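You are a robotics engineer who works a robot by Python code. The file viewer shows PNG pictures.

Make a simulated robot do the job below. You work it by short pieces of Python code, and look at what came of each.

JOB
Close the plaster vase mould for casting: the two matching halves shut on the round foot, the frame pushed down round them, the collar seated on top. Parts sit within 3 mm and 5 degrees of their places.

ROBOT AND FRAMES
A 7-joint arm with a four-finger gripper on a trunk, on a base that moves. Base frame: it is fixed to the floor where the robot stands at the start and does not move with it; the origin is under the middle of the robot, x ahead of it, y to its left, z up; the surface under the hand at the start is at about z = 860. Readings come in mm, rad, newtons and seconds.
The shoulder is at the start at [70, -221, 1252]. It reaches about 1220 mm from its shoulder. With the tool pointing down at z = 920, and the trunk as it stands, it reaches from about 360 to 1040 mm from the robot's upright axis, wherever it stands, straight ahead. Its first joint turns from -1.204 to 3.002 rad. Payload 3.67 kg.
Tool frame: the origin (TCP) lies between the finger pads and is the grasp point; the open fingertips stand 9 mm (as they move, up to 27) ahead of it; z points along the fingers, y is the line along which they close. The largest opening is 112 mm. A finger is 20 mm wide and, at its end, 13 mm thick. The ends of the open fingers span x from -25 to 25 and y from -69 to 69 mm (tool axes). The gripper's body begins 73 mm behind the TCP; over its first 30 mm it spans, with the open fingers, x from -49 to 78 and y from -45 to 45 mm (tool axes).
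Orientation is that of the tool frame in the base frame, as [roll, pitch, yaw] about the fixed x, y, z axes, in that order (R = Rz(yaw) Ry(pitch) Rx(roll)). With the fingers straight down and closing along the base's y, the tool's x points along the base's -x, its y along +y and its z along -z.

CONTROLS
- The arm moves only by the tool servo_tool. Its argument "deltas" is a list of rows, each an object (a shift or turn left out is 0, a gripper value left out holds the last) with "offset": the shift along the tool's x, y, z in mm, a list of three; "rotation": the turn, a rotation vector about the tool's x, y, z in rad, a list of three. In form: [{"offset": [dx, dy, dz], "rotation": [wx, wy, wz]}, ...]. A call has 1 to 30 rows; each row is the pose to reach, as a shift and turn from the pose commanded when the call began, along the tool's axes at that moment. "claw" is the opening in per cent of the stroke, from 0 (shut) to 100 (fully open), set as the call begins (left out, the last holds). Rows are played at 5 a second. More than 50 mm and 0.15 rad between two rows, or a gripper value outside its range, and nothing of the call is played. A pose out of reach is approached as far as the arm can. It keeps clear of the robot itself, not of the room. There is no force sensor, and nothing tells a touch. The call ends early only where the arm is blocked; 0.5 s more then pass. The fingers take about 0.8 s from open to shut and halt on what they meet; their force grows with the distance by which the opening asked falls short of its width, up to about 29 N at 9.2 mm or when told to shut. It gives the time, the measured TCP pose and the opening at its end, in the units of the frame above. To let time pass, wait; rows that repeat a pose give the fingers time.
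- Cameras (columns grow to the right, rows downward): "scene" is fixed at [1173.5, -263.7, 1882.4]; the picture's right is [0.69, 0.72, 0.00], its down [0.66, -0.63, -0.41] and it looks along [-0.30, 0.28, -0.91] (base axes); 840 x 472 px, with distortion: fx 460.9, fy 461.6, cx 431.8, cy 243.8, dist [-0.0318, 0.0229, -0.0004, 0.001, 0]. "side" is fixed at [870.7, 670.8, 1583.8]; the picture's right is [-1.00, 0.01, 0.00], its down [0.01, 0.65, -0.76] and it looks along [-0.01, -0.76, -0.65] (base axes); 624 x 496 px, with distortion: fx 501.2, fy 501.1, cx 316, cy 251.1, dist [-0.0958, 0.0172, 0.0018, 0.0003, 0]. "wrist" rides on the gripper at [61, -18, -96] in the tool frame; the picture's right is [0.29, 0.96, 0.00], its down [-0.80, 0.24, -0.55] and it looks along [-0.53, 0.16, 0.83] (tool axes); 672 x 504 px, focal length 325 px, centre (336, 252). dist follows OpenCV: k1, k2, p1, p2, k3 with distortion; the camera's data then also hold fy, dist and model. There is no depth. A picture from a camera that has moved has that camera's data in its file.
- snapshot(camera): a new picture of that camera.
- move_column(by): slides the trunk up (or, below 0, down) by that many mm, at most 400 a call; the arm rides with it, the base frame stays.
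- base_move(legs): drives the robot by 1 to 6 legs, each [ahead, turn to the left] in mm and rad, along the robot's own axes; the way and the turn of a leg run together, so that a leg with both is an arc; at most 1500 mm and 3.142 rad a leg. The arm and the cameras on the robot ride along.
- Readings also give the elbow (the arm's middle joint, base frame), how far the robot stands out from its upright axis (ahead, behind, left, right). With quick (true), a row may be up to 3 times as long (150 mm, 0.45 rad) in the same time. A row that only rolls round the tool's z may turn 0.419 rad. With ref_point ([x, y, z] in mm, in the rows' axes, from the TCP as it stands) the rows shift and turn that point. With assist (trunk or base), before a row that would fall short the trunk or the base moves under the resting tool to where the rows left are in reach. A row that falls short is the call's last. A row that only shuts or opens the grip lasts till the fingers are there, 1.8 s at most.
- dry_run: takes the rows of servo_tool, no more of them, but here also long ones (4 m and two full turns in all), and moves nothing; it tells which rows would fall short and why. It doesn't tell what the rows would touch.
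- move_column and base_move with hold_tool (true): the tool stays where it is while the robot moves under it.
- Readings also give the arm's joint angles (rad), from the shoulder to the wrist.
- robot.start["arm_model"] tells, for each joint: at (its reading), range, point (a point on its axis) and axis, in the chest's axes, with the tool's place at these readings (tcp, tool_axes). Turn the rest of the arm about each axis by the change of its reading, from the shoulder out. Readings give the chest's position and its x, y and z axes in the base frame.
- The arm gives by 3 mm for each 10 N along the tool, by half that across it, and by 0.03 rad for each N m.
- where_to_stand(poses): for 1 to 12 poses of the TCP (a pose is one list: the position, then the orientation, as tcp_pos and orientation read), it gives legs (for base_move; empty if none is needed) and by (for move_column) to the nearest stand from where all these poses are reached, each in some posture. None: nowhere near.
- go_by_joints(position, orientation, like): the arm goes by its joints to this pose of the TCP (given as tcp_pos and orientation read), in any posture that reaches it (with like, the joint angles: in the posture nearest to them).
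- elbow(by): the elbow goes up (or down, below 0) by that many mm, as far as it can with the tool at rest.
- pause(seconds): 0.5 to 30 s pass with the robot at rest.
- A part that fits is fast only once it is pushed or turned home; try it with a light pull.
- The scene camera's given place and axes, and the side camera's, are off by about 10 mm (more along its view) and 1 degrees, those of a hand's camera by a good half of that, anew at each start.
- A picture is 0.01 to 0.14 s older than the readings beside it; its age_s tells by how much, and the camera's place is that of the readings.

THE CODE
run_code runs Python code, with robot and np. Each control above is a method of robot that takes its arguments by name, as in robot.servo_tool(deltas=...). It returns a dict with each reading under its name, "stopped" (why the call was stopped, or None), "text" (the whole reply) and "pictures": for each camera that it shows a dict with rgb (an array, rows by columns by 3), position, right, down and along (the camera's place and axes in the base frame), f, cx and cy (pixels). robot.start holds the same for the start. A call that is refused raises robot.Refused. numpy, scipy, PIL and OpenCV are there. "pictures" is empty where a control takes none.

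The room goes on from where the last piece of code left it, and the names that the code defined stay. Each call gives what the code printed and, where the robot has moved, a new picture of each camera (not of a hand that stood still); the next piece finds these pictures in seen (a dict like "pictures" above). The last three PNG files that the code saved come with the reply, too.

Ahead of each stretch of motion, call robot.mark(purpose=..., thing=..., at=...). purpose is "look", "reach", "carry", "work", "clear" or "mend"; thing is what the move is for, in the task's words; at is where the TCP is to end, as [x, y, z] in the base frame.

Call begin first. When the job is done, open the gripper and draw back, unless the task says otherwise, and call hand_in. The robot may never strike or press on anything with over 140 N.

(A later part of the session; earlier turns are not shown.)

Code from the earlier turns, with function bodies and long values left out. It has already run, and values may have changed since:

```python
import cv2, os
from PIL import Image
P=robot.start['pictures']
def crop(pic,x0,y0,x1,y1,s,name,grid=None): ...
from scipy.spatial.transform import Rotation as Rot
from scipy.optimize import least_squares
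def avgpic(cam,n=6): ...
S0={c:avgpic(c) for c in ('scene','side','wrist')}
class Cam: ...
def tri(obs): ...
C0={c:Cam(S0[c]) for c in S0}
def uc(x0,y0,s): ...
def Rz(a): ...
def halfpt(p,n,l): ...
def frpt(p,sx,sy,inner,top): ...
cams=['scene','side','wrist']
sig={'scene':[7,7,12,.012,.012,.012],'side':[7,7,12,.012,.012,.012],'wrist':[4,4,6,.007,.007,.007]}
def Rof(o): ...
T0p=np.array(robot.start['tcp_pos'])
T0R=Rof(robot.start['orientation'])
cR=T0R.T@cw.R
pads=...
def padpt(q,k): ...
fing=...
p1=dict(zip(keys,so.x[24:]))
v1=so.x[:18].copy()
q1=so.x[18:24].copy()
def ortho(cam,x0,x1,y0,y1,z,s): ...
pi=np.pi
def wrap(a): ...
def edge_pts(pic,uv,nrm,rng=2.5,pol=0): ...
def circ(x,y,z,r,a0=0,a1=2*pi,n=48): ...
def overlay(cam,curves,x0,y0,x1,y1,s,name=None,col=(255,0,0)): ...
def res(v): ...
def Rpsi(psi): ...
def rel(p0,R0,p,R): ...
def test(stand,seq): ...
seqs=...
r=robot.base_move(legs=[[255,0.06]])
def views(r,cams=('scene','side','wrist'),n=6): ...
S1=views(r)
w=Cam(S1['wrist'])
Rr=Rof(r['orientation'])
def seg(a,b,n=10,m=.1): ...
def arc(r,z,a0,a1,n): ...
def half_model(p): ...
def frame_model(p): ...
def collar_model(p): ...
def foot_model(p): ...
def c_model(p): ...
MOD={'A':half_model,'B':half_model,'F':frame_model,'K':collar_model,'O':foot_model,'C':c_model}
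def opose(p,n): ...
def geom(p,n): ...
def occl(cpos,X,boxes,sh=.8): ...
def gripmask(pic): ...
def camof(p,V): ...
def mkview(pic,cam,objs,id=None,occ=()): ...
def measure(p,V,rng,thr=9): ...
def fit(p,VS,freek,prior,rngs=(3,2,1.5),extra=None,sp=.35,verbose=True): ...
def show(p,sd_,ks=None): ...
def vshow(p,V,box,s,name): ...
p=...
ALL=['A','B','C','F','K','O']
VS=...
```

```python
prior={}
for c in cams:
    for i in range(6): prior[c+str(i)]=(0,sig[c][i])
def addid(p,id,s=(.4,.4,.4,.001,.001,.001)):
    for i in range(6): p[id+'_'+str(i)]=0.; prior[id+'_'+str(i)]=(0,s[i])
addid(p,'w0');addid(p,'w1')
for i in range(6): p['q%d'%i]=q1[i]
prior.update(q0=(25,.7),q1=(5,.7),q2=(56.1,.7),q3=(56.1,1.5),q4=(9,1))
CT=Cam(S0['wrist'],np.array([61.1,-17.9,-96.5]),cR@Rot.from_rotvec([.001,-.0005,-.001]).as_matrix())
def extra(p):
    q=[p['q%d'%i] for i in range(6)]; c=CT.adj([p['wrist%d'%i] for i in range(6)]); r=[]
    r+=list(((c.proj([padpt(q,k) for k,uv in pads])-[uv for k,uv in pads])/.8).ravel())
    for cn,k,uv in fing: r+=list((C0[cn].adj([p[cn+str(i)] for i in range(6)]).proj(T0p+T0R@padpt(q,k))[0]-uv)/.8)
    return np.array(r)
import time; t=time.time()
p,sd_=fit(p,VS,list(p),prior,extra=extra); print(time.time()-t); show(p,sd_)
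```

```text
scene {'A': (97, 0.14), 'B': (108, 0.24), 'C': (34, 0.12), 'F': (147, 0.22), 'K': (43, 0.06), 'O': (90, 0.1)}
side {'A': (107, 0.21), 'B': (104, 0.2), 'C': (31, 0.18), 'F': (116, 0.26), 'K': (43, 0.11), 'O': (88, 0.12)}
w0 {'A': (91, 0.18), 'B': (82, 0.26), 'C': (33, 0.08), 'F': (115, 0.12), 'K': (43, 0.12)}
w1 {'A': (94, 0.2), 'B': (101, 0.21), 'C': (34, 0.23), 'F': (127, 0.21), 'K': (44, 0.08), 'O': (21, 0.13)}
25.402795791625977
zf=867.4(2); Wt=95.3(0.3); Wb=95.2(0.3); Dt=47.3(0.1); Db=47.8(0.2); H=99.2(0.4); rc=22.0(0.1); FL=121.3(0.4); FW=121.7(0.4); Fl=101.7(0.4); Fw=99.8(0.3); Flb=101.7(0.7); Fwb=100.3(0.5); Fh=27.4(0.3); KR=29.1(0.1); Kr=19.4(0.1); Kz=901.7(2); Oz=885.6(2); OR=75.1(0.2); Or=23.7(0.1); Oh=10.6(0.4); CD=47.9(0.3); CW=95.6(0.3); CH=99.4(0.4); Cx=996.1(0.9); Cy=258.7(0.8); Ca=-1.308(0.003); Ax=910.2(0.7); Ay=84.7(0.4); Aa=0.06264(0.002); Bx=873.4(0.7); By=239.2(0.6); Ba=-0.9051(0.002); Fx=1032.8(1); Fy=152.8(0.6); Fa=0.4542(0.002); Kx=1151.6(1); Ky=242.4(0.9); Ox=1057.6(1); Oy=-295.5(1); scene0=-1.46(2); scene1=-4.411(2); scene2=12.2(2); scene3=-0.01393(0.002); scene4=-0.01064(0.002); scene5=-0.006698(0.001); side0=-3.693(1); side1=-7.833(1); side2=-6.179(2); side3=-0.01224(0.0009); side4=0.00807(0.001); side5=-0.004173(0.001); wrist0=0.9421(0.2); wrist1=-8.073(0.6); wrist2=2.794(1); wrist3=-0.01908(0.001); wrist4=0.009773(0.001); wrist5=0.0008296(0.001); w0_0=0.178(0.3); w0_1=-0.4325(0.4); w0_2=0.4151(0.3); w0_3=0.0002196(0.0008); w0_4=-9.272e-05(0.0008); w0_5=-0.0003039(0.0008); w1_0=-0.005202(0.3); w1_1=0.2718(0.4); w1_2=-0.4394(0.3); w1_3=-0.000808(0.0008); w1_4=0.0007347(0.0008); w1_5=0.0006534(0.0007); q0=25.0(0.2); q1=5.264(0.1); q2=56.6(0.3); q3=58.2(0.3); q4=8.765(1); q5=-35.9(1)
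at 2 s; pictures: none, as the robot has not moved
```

```python
last=r; LOG=[]
def cur():
    return np.array(last['tcp_pos'],float),Rof(last['orientation'])
def psi_of(R,near=None):
    a=np.arctan2(R[1,0],R[0,0]); return a if near is None else near+wrap(a-near)
def plan(start,wps,v=44,w=.135,acc=16,rad=60,vend=None):
    W=np.array([start]+[list(x) for x in wps],float); k=v/w; W[:,3]*=k
    pts=[W[0]]
    for i in range(1,len(W)-1):
        a,b,c=W[i-1],W[i],W[i+1]; la=np.linalg.norm((b-a)[:3]); lc=np.linalg.norm((c-b)[:3])
        rr=rad[i-1] if np.ndim(rad) else rad
        fa=min(rr/max(la,1e-6),.5 if i>1 else .9); fc=min(rr/max(lc,1e-6),.5 if i<len(W)-2 else .9)
        s=b+(a-b)*fa; e=b+(c-b)*fc
        for t in np.linspace(0,1,15): pts.append((1-t)**2*s+2*t*(1-t)*b+t*t*e)
    pts.append(W[-1]); pts=np.array(pts); d=np.diff(pts,axis=0)
    s=np.r_[0,np.cumsum(np.maximum(np.linalg.norm(d[:,:3],axis=1),np.abs(d[:,3]))+1e-9)]; L=s[-1]
    ae=vend or acc; n=1
    while True:
        st=np.minimum(np.minimum(v,acc*(np.arange(n)+1)),ae*(n-np.arange(n))).astype(float)
        if st.sum()>=L: break
        n+=1
    ss=np.cumsum(st)*L/st.sum()
    Q=np.c_[[np.interp(ss,s,pts[:,j]) for j in range(4)]].T; Q[:,3]/=k
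    return Q
PSI=pi
def go(wps,claw=None,dry=False,hold=0,start=None,tilt=None,**kw):
    global last,PSI
    p_,R_=cur() if start is None else start
    ps=psi_of(R_,PSI); Q=plan(list(p_)+[ps],wps,**kw)
    rows=[rel(p_,R_,q[:3],Rpsi(q[3]) if tilt is None else Rpsi(q[3])@Rot.from_rotvec(np.array(tilt)*min(1,(i+1)/max(1,len(Q)*.7))).as_matrix()) for i,q in enumerate(Q)]; rows+=[rows[-1]]*hold
    if dry: print(len(rows),robot.dry_run(deltas=rows)['text']); return Q
    a=dict(deltas=rows)
    if claw is not None: a['claw']=claw
    last=robot.servo_tool(**a); PSI=Q[-1,3]; LOG.append((Q[-1],last['tcp_pos'],last['orientation']))
    print('target',Q[-1],'rows',len(rows),'| tcp',last['tcp_pos'],last['orientation'],'grip',last['grip_width'],'stopped',last['stopped'],'t',last['clock'],'q',last['joint angles'])
    return last
def grip(claw,n=1):
    global last
    last=robot.servo_tool(deltas=[{'offset':[0,0,0]}]*n,claw=claw)
    print('tcp',last['tcp_pos'],last['orientation'],'grip',last['grip_width'],'stopped',last['stopped'],'t',last['clock']); return last
def hgrasp(p,n,back=27,down=25):
    t,R=opose(p,n); return t+R@[-back,0,p['H']-down]
gA=hgrasp(p,'A'); print(gA)
robot.mark(purpose='reach',thing='mould half with pegs',at=[float(a) for a in gA])
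go([[gA[0],gA[1],1060,pi+p['Aa']],[gA[0],gA[1],1005,pi+p['Aa']]])
S2=views(last)
w=Cam(S2['wrist']); Rr=Rof(last['orientation'])
print(Rr.T@(w.pos-last['tcp_pos']), Rot.from_matrix(cR.T@Rr.T@w.R).as_rotvec())
addid(p,'w2'); VS.append(mkview(S2['wrist'],'wrist',ALL,'w2'))
vshow(p,VS[-1],(0,0,672,504),2,'a.png');
```

```text
[883.262  83.012 941.612]
target [ 883.262   83.012 1005.       3.204] rows 7 | tcp [882.2, 83.2, 1006.1] [-3.142, 0.002, -3.084] grip 112.2 stopped None t 4.3 q [2.491, -0.246, 0.358, 1.951, -0.063, -0.503, 0.485]
[ 59.528 -19.455 -96.627] [ 0.002  0.001 -0.003]
at 4 s; pictures: scene, wrist, side, a.png
```

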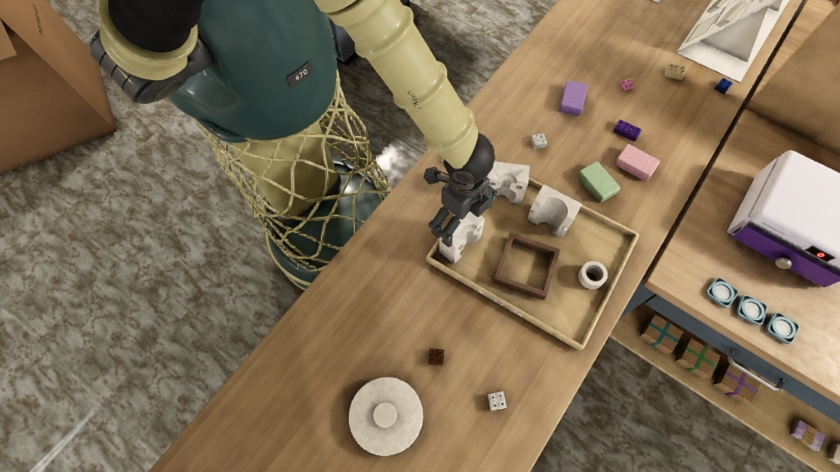

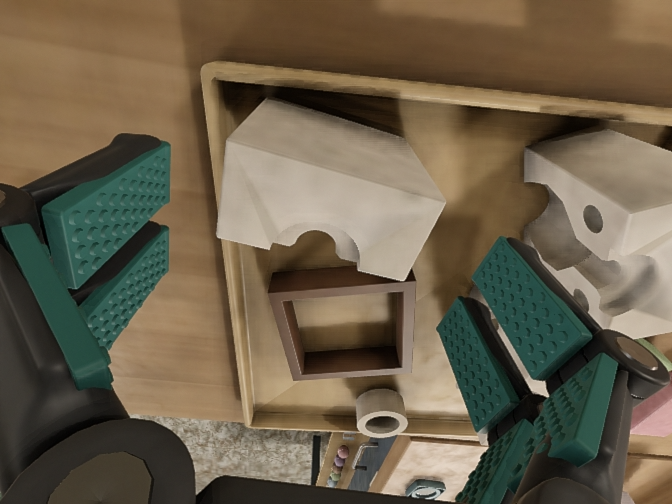

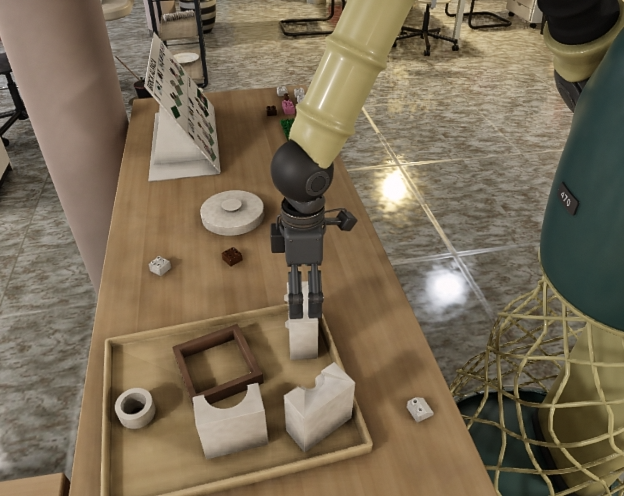

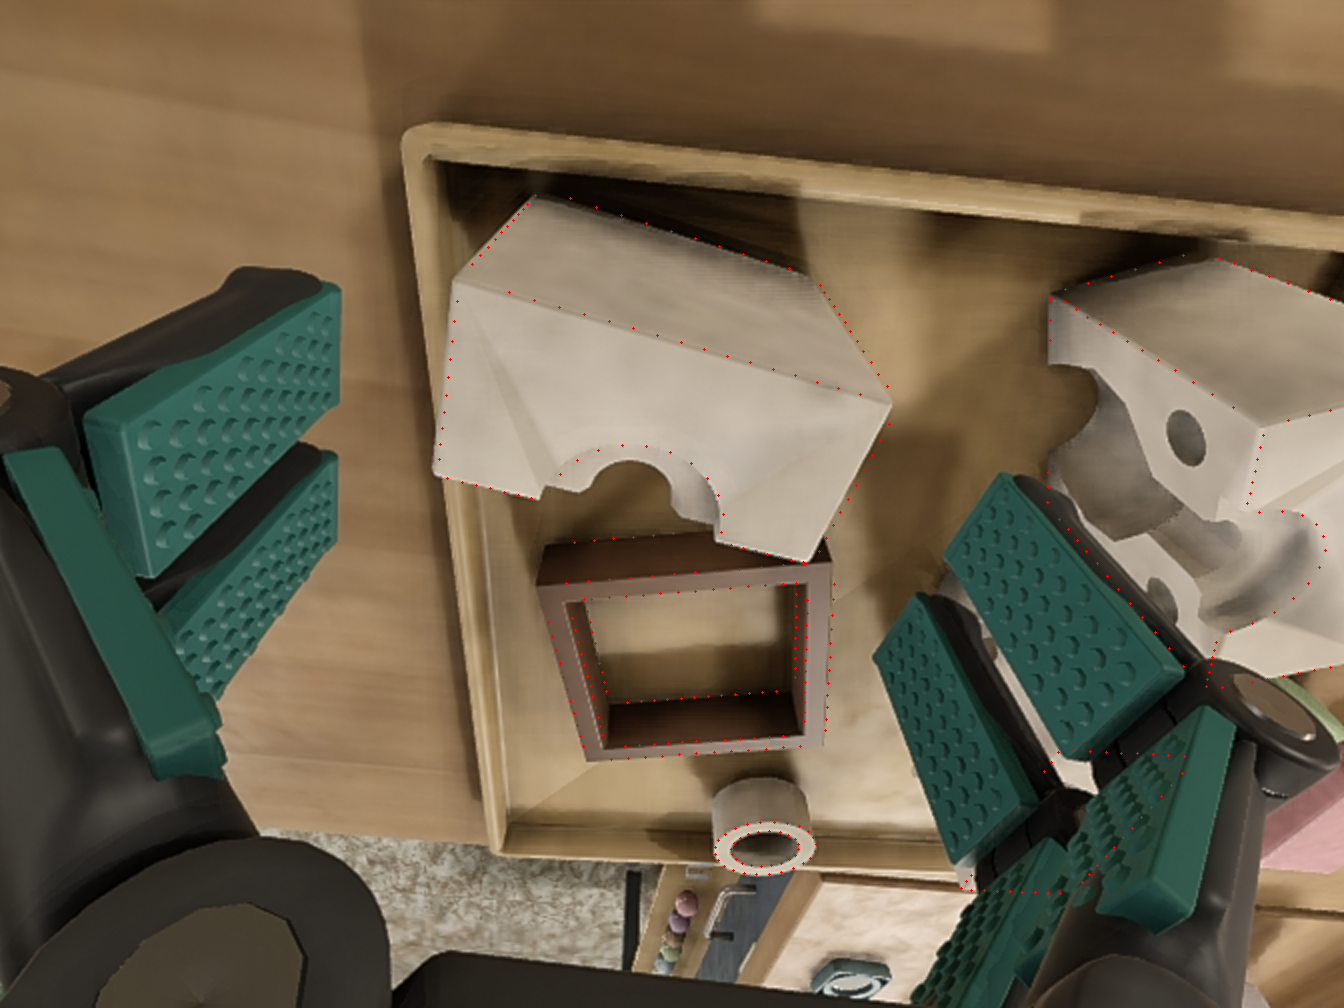

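```python
p,sd_=fit(p,VS,list(p),prior,rngs=(3,1.5),extra=extra); show(p,sd_)
def tcp_from_cam(pic):
    w=Cam(pic); R=w.R@CT.R.T; return w.pos-R@CT.pos,R
for S in(S0,S1,S2):
    a,b=tcp_from_cam(S['wrist']); print(a,Rot.from_matrix(b).as_euler('xyz'))
crop(S2['wrist'],505,120,672,345,5,'a.png',20)
crop(S2['wrist'],260,255,425,445,6,'b.png',20)
# front face of B unrolled
def rect(cam,o,u,v,ur,vr,s):
    U,Vv=np.meshgrid(np.arange(ur[0],ur[1],1/s),np.arange(vr[1],vr[0],-1/s))
    X=o+U.reshape(-1,1)*u+Vv.reshape(-1,1)*v
    uv=cam.proj(X).astype(np.float32).reshape(U.shape+(2,)); im=cv2.remap(cam.p['rgb'],uv[...,0],uv[...,1],cv2.INTER_CUBIC)
    for a in range(int(np.ceil(ur[0]/10)*10),int(ur[1]),10):
        x=int((a-ur[0])*s); cv2.line(im,(x,0),(x,6),(255,0,0),1); cv2.putText(im,str(a),(x-10,18),0,.35,(255,0,0),1)
    for a in range(int(np.ceil(vr[0]/10)*10),int(vr[1]),10):
        y=int((vr[1]-a)*s); cv2.line(im,(0,y),(6,y),(255,0,0),1); cv2.putText(im,str(a),(8,y+4),0,.35,(255,0,0),1)
    return im
t,R=opose(p,'B'); tA,RA=opose(p,'A')
Image.fromarray(np.hstack([rect(camof(p,VS[i]),t,R[:,1],R[:,2],(-55,55),(-8,108),4.5) for i in(4,0)]+[rect(camof(p,VS[0]),tA,RA[:,1],RA[:,2],(-55,55),(-8,108),4.5)])).save('c.png')
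```

```text
scene {'A': (97, 0.16), 'B': (108, 0.24), 'C': (34, 0.12), 'F': (146, 0.26), 'K': (43, 0.06), 'O': (90, 0.09)}
side {'A': (108, 0.23), 'B': (104, 0.23), 'C': (31, 0.18), 'F': (118, 0.37), 'K': (43, 0.12), 'O': (88, 0.12)}
w0 {'A': (91, 0.19), 'B': (82, 0.32), 'C': (33, 0.09), 'F': (114, 0.17), 'K': (43, 0.13)}
w1 {'A': (94, 0.19), 'B': (101, 0.17), 'C': (34, 0.19), 'F': (128, 0.19), 'K': (44, 0.1), 'O': (22, 0.15)}
w2 {'A': (79, 0.15), 'B': (41, 0.27), 'C': (1, 1.0), 'F': (129, 0.17), 'K': (39, 0.09)}
zf=867.4(1); Wt=95.2(0.2); Wb=95.1(0.2); Dt=47.2(0.1); Db=47.6(0.1); H=99.2(0.3); rc=22.1(0.08); FL=121.0(0.3); FW=121.7(0.2); Fl=101.8(0.2); Fw=100.7(0.2); Flb=102.1(0.5); Fwb=99.8(0.3); Fh=27.8(0.2); KR=29.1(0.09); Kr=19.4(0.08); Kz=901.5(1); Oz=886.5(1); OR=75.0(0.2); Or=23.7(0.1); Oh=10.5(0.4); CD=48.0(0.3); CW=95.6(0.3); CH=99.2(0.3); Cx=996.1(0.7); Cy=257.6(0.6); Ca=-1.31(0.003); Ax=910.1(0.5); Ay=83.8(0.3); Aa=0.0616(0.002); Bx=873.4(0.5); By=238.3(0.4); Ba=-0.9074(0.002); Fx=1032.6(0.7); Fy=151.7(0.5); Fa=0.4542(0.002); Kx=1151.6(0.9); Ky=241.1(0.6); Ox=1057.0(0.9); Oy=-296.3(0.8); scene0=-1.954(2); scene1=-4.141(2); scene2=12.6(2); scene3=-0.01402(0.002); scene4=-0.01081(0.002); scene5=-0.005248(0.001); side0=-4.316(1); side1=-6.748(1); side2=-5.272(1); side3=-0.01038(0.0008); side4=0.008951(0.001); side5=-0.003465(0.001); wrist0=1.279(0.1); wrist1=-7.873(0.6); wrist2=2.723(1); wrist3=-0.01766(0.0009); wrist4=0.007304(0.001); wrist5=0.001441(0.001); w0_0=0.1026(0.3); w0_1=-0.4573(0.3); w0_2=0.3233(0.3); w0_3=-0.0004853(0.0007); w0_4=0.0001701(0.0007); w0_5=-0.0005629(0.0007); w1_0=-0.4219(0.3); w1_1=0.1806(0.3); w1_2=-0.4025(0.3); w1_3=-0.001228(0.0007); w1_4=0.001113(0.0007); w1_5=9.698e-05(0.0007); q0=25.0(0.2); q1=5.256(0.1); q2=56.6(0.3); q3=58.2(0.3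); q4=8.752(1); q5=-35.9(1); w2_0=0.5436(0.3); w2_1=0.1379(0.3); w2_2=0.06117(0.3); w2_3=0.001189(0.0006); w2_4=-0.0007943(0.0007); w2_5=0.0009125(0.0006)
[ 634.361   57.166 1211.596] [-3.141  0.002 -3.142]
[ 880.817  101.451 1211.084] [-3.141  0.002 -3.084]
[ 883.661   81.878 1006.138] [ 3.141  0.    -3.082]
at 4 s; pictures: a.png, b.png, c.png
```

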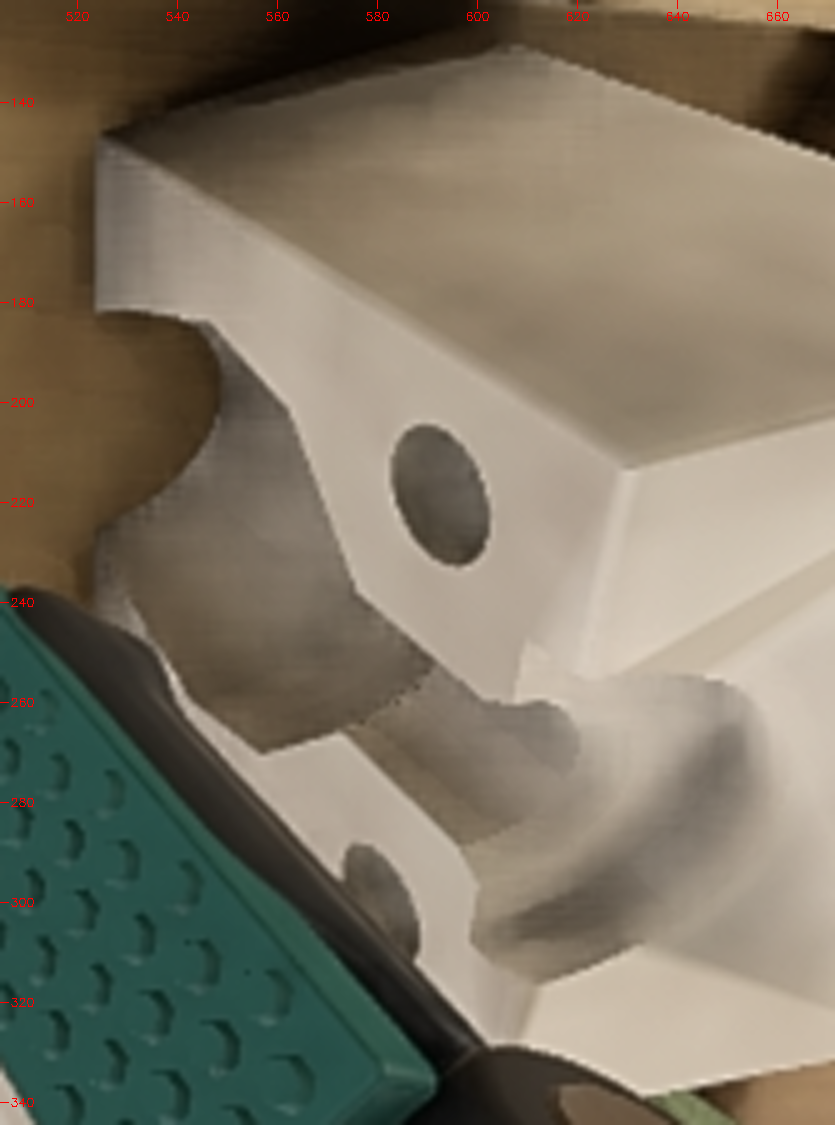

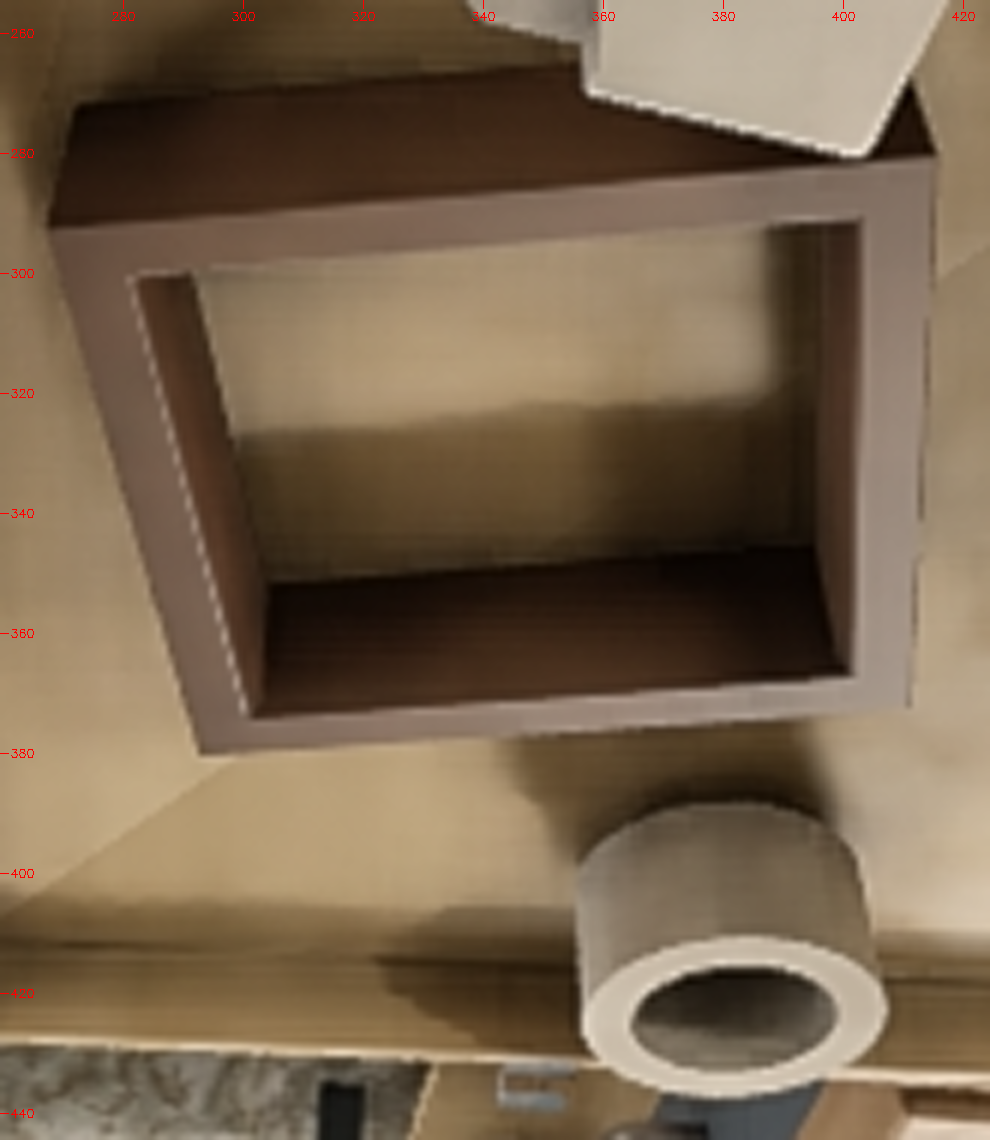

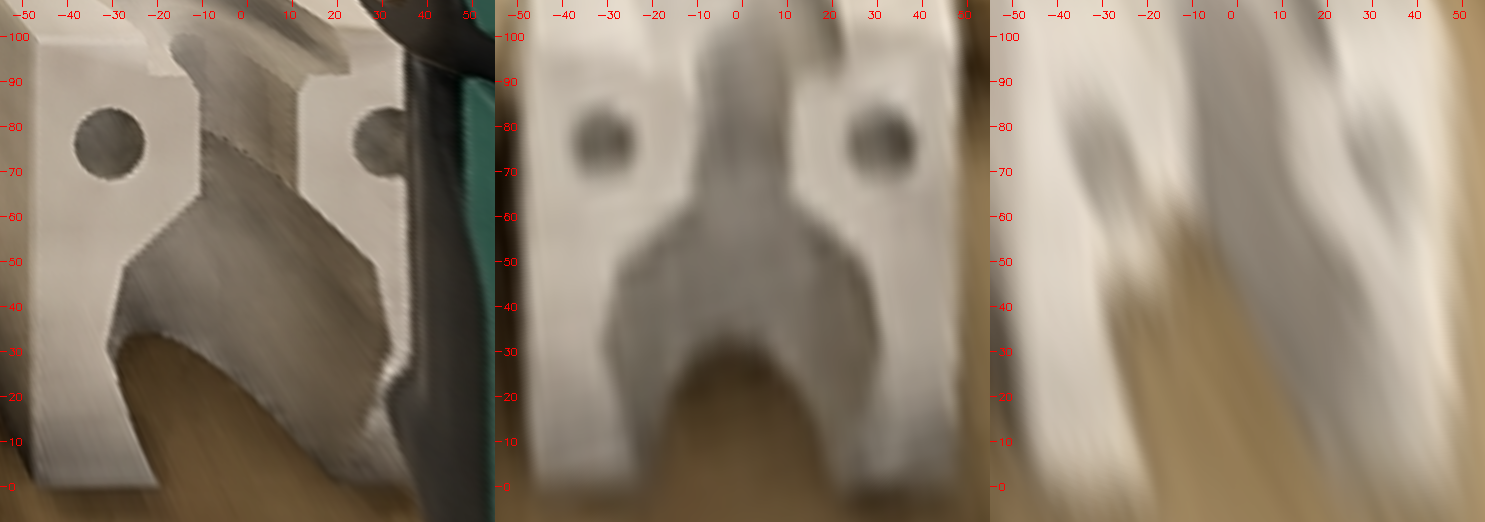

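```python
def HE(p): return CT.adj([p['wrist%d'%i] for i in range(6)])
def tcp_fit(p,V):
    c=camof(p,V); h=HE(p); R=c.R@h.R.T; return c.pos-R@h.pos,R
st=tcp_fit(p,VS[-1]); print(st[0],Rot.from_matrix(st[1]).as_euler('xyz'))
gA=hgrasp(p,'A')
go([[gA[0],gA[1],gA[2],pi+p['Aa']]],start=st,v=26,acc=13)
grip(70)
S3=views(last)
a,b=tcp_from_cam(S3['wrist']); print(a,Rot.from_matrix(b).as_euler('xyz'))
addid(p,'w3'); V3=mkview(S3['wrist'],'wrist',ALL,'w3')
vshow(p,V3,(0,0,672,504),2,'a.png'); crop(S3['side'],250,200,360,370,6,'b.png');
```

```text
[ 883.541   82.312 1006.088] [ 3.142 -0.001 -3.083]
target [883.109  82.105 941.568   3.203] rows 4 | tcp [882.4, 82.0, 940.5] [-3.141, 0.0, -3.076] grip 112.2 stopped None t 5.4 q [2.382, -0.283, 0.326, 1.937, -0.068, -0.407, 0.482]
tcp [881.9, 82.4, 941.1] [3.14, 0.001, -3.076] grip 95.9 stopped None t 6.2
[882.     82.312 941.86 ] [ 3.141  0.002 -3.075]
at 6 s; pictures: scene, wrist, side, a.png, b.png
```

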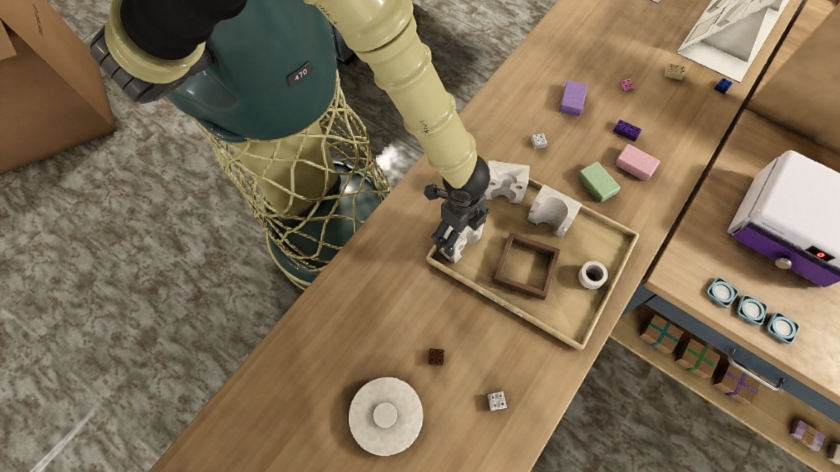

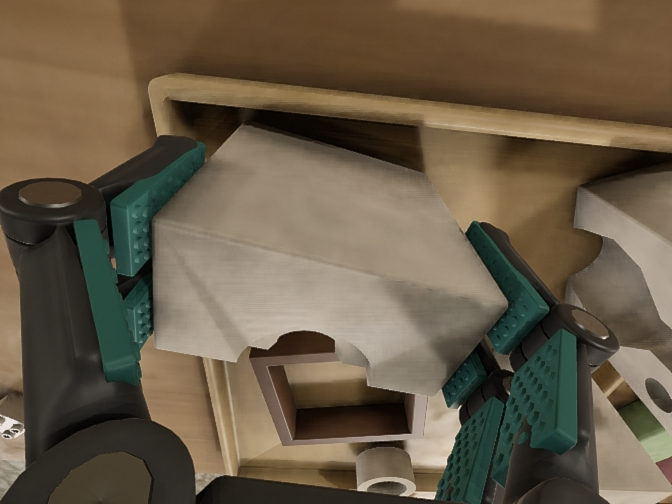

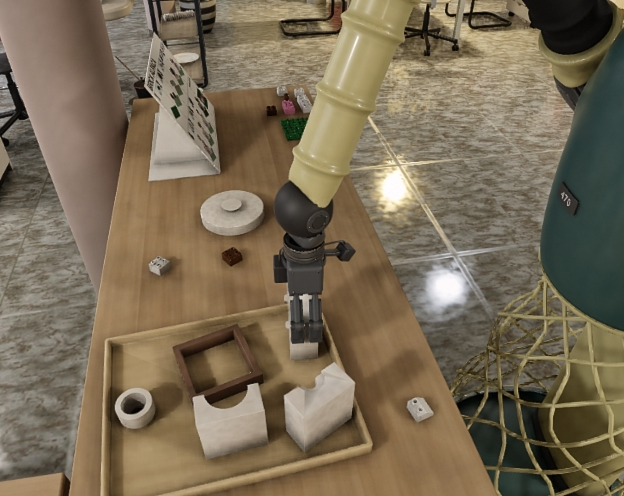

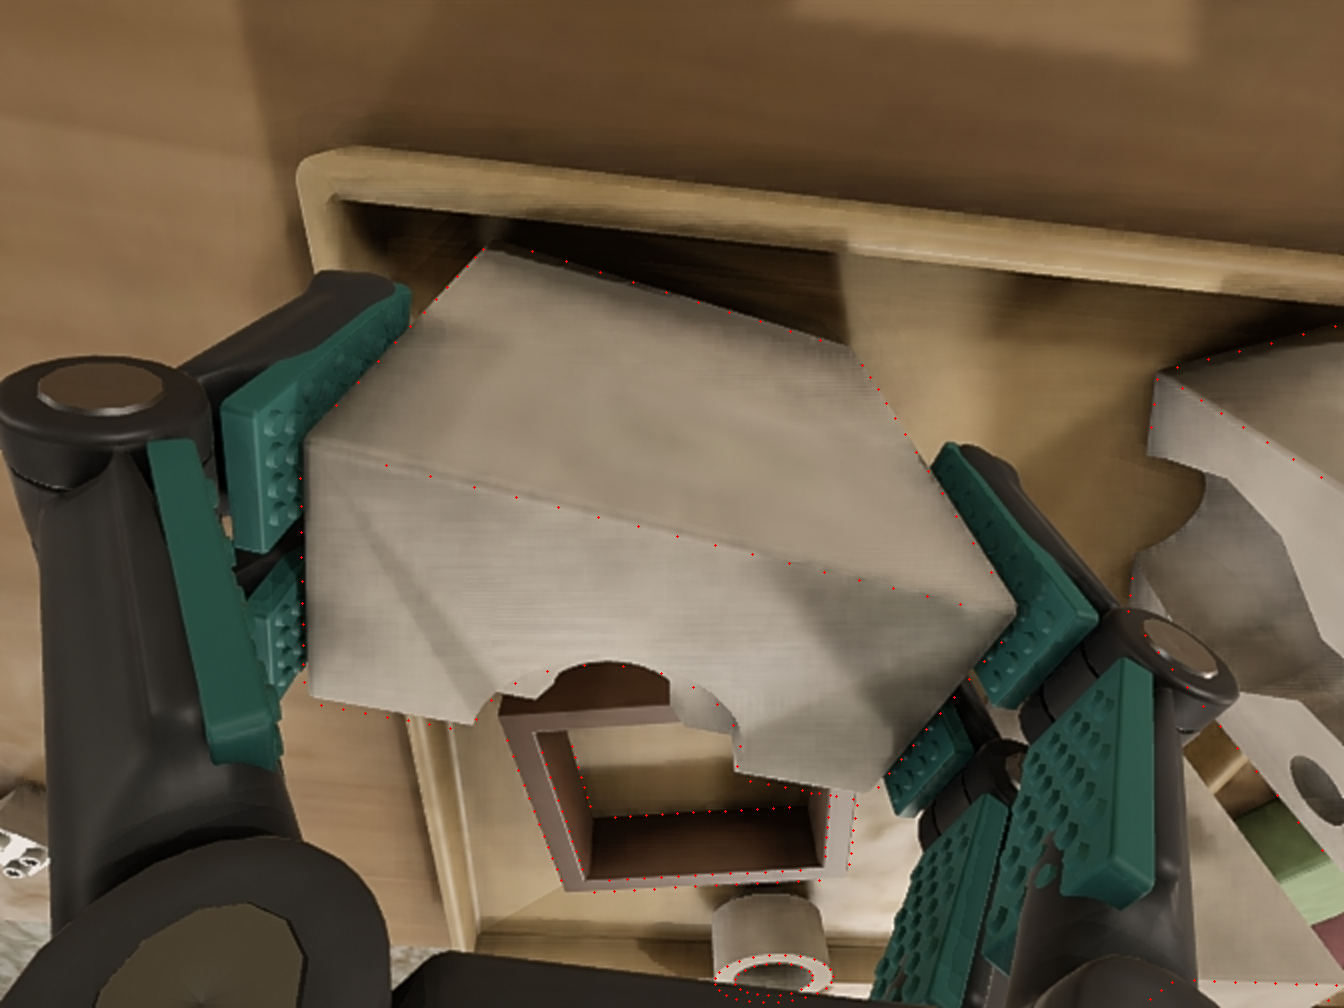

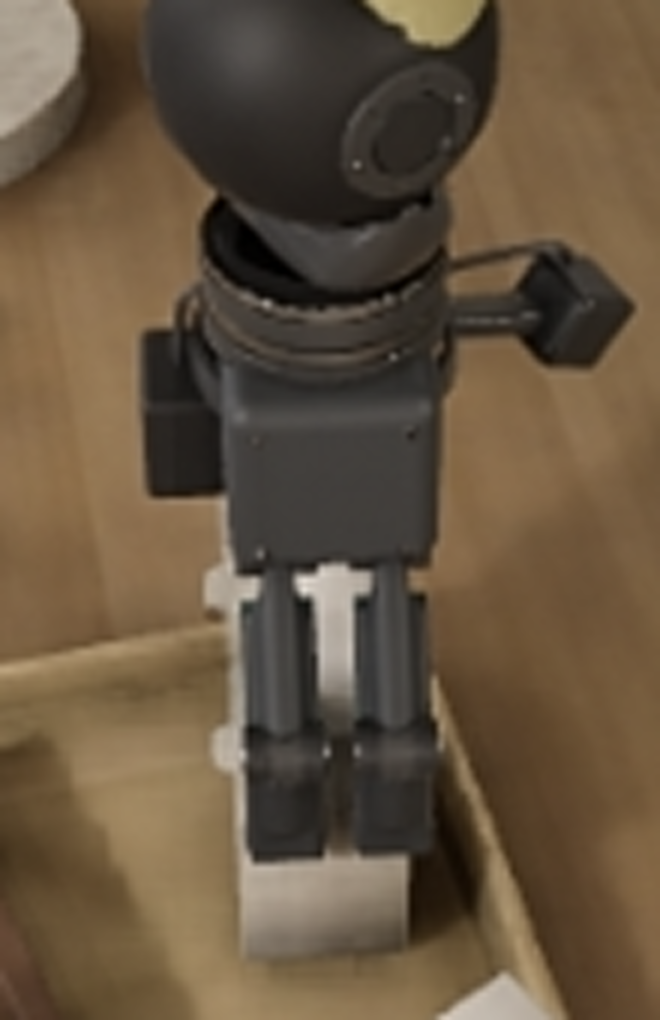

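```python
def addid(p,id,s=(.7,.7,.7,.0015,.0015,.0015)):
    for i in range(6): p[id+'_'+str(i)]=0.; prior[id+'_'+str(i)]=(0,s[i])
def idk(id): return [id+'_'+str(i) for i in range(6)]
def centre_prior(V):
    # prior of the view's own correction: half way to the pose that the TCP reading gives
    pic=V['pic']; R=Rof(pic['ori']); c=V['C']
    dp=c.R.T@(pic['tcp']+R@CT.pos-c.pos); dr=Rot.from_matrix(c.R.T@R@CT.R).as_rotvec()
    for i,d in enumerate(np.r_[dp,dr]): prior[V['id']+'_'+str(i)]=(d/2,.55 if i<3 else .0012)
S0['wrist'].update(tcp=T0p,ori=np.array(robot.start['orientation']))
V3=mkview(S3['wrist'],'wrist',['A2','B','F','K'],'w3'); VS.append(V3)
for V in VS[2:]: centre_prior(V)
p.update(A2x=p['Ax'],A2y=p['Ay'],A2a=p['Aa'],A2u=0.,A2v=0.,A2z=p['zf'])
prior.update(A2u=(0,.004),A2v=(0,.004))
def extra2(q): return np.r_[extra(q),(q['A2z']-q['zf'])/.3]
p,sd_=fit(p,VS,list(p),prior,rngs=(4,2,1.5),extra=extra2); show(p,sd_)
def inhand(p,V,n):
    tp,tR=tcp_fit(p,V); t,R=opose(p,n); return tR.T@(t-tp),tR.T@R
hA=inhand(p,V3,'A2'); print(hA[0],Rot.from_matrix(hA[1]@Rpsi(pi).T).as_rotvec(),tcp_fit(p,V3)[0])
vshow(p,V3,(100,100,560,480),3,'a.png');
```

```text
scene {'A': (97, 0.16), 'B': (108, 0.24), 'C': (34, 0.12), 'F': (146, 0.27), 'K': (43, 0.08), 'O': (90, 0.09)}
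side {'A': (108, 0.24), 'B': (105, 0.23), 'C': (31, 0.2), 'F': (117, 0.31), 'K': (43, 0.11), 'O': (88, 0.12)}
w0 {'A': (91, 0.18), 'B': (83, 0.32), 'C': (33, 0.09), 'F': (114, 0.16), 'K': (43, 0.13)}
w1 {'A': (94, 0.17), 'B': (100, 0.18), 'C': (34, 0.17), 'F': (130, 0.2), 'K': (44, 0.1), 'O': (22, 0.14)}
w2 {'A': (84, 0.16), 'B': (39, 0.33), 'C': (1, 0.67), 'F': (129, 0.16), 'K': (39, 0.08)}
w3 {'A2': (43, 0.11), 'B': (18, 0.21), 'F': (73, 0.1), 'K': (26, 0.11)}
zf=866.7(1); Wt=95.4(0.2); Wb=95.3(0.2); Dt=47.2(0.1); Db=47.7(0.1); H=99.3(0.2); rc=22.1(0.07); FL=121.2(0.3); FW=121.6(0.2); Fl=102.0(0.2); Fw=100.9(0.2); Flb=102.2(0.5); Fwb=100.1(0.3); Fh=27.9(0.2); KR=29.2(0.08); Kr=19.5(0.08); Kz=900.7(1); Oz=885.6(1); OR=75.1(0.2); Or=23.7(0.1); Oh=10.5(0.4); CD=48.1(0.3); CW=95.7(0.3); CH=99.2(0.3); Cx=996.1(0.7); Cy=257.8(0.6); Ca=-1.311(0.003); Ax=909.9(0.5); Ay=83.9(0.3); Aa=0.06139(0.002); Bx=873.2(0.5); By=238.6(0.5); Ba=-0.9086(0.002); Fx=1032.6(0.7); Fy=151.9(0.5); Fa=0.4535(0.002); Kx=1151.7(0.9); Ky=241.3(0.7); Ox=1056.8(0.9); Oy=-296.6(0.8); scene0=-1.834(2); scene1=-4.322(2); scene2=12.3(2); scene3=-0.01425(0.002); scene4=-0.01099(0.002); scene5=-0.004914(0.001); side0=-4.603(1); side1=-6.636(1); side2=-5.847(1); side3=-0.01076(0.0008); side4=0.009485(0.001); side5=-0.003624(0.001); wrist0=1.232(0.2); wrist1=-7.802(0.6); wrist2=2.904(1); wrist3=-0.01714(0.0009); wrist4=0.007663(0.001); wrist5=0.001348(0.001); w0_0=0.3358(0.4); w0_1=-1.016(0.4); w0_2=0.3602(0.4); w0_3=-0.001021(0.0007); w0_4=-0.0001666(0.0008); w0_5=-0.0005016(0.0007); w1_0=-0.4633(0.3); w1_1=-0.1404(0.4); w1_2=-0.4165(0.3); w1_3=-0.001549(0.0007); w1_4=0.001219(0.0008); w1_5=0.0007473(0.0007); q0=24.9(0.2); q1=5.243(0.1); q2=56.5(0.3); q3=58.1(0.3); q4=8.751(1); q5=-35.9(1); w2_0=0.884(0.3); w2_1=-0.3322(0.3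); w2_2=0.1182(0.3); w2_3=0.0008781(0.0007); w2_4=-0.001617(0.0007); w2_5=0.001262(0.0007); w3_0=0.3895(0.4); w3_1=0.6178(0.3); w3_2=0.2446(0.4); w3_3=0.0009492(0.0008); w3_4=0.0006046(0.0009); w3_5=0.000623(0.0008); A2x=910.2(0.5); A2y=84.5(0.4); A2a=0.06334(0.003); A2u=-0.0005718(0.002); A2v=-0.0008947(0.002); A2z=866.3(1)
[-27.811  -0.384  75.712] [0.002 0.    0.003] [882.364  82.935 941.946]
at 6 s; pictures: a.png
```

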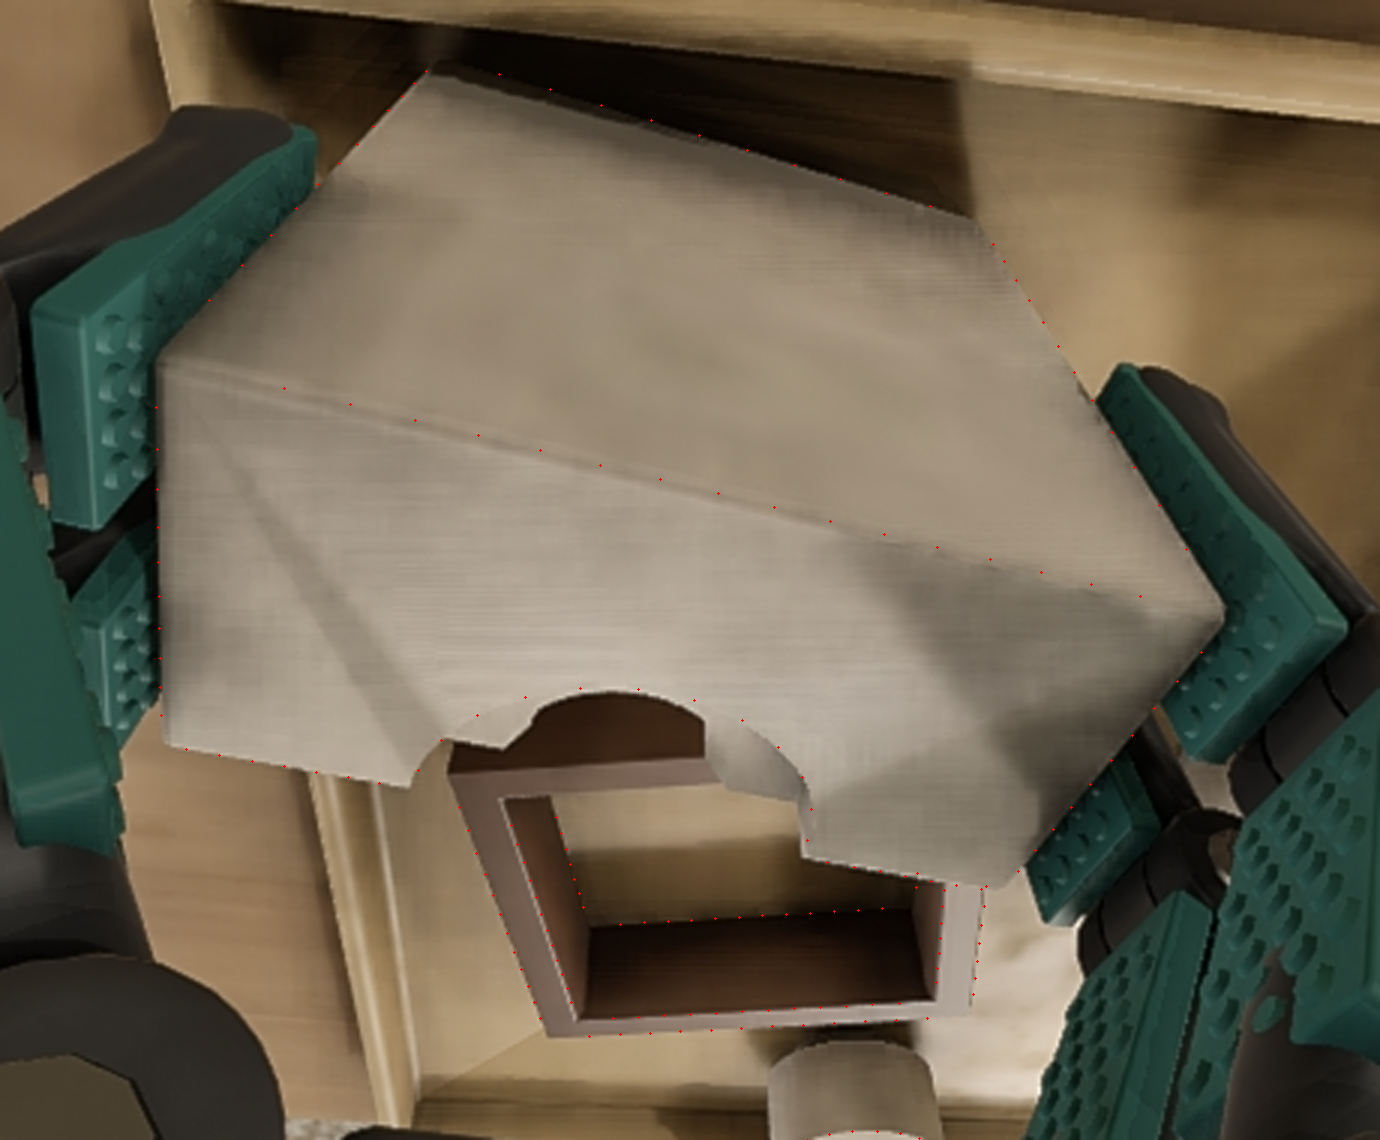

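```python
thA=pi/2
def tcp_for(h,t,a):
    R=Rz(a)@h[1].T; return np.array(t)-R@h[0],R
tp,tR=tcp_for(hA,[p['Ox'],p['Oy']-20,p['Oz']],thA); print(tp,psi_of(tR,1.5*pi))
robot.mark(purpose='carry',thing='mould half with pegs',at=[float(tp[0]),float(tp[1]+20),float(tp[2])])
ps=psi_of(tR,1.5*pi); st=tcp_fit(p,V3)
go([[st[0][0],st[0][1],1025,PSI],[tp[0],tp[1],1025,ps],[tp[0],tp[1],985,ps]],start=st,rad=[45,35],acc=13)
S4=views(last)
a,b=tcp_from_cam(S4['wrist']); print(a,Rot.from_matrix(b).as_euler('xyz'))
def setpose(p,n,t,R):
    a=np.arctan2(R[1,0],R[0,0]); w=Rot.from_matrix(Rz(-a)@R).as_rotvec()
    p.update({n+'x':float(t[0]),n+'y':float(t[1]),n+'z':float(t[2]),n+'a':float(a),n+'u':float(w[0]),n+'v':float(w[1])})
def held(p,V,n,h):
    tp,tR=tcp_fit(p,V); setpose(p,n,tp+tR@h[0],tR@h[1])
addid(p,'w4'); V4=mkview(S4['wrist'],'wrist',['A4','O'],'w4'); centre_prior(V4); held(p,V4,'A4',hA)
V4s=mkview(S4['side'],'side',['A4','O']); V4c=mkview(S4['scene'],'scene',['A4','O'])
vshow(p,V4,(0,0,672,504),2,'a.png'); vshow(p,V4s,(180,110,290,245),8,'b.png'); vshow(p,V4c,(300,350,450,472),8,'c.png');
```

```text
[1056.652 -344.442  961.332] 4.715754043406822
target [1056.652 -344.442  985.       4.716] rows 16 | tcp [1057.8, -344.2, 983.7] [3.139, -0.004, -1.571] grip 95.9 stopped None t 9.9 q [2.279, 0.585, 0.267, 1.639, -0.836, -0.836, -1.155]
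[1058.492 -344.282  983.405] [ 3.139 -0.002 -1.572]
at 10 s; pictures: scene, wrist, side, a.png, b.png, c.png
```

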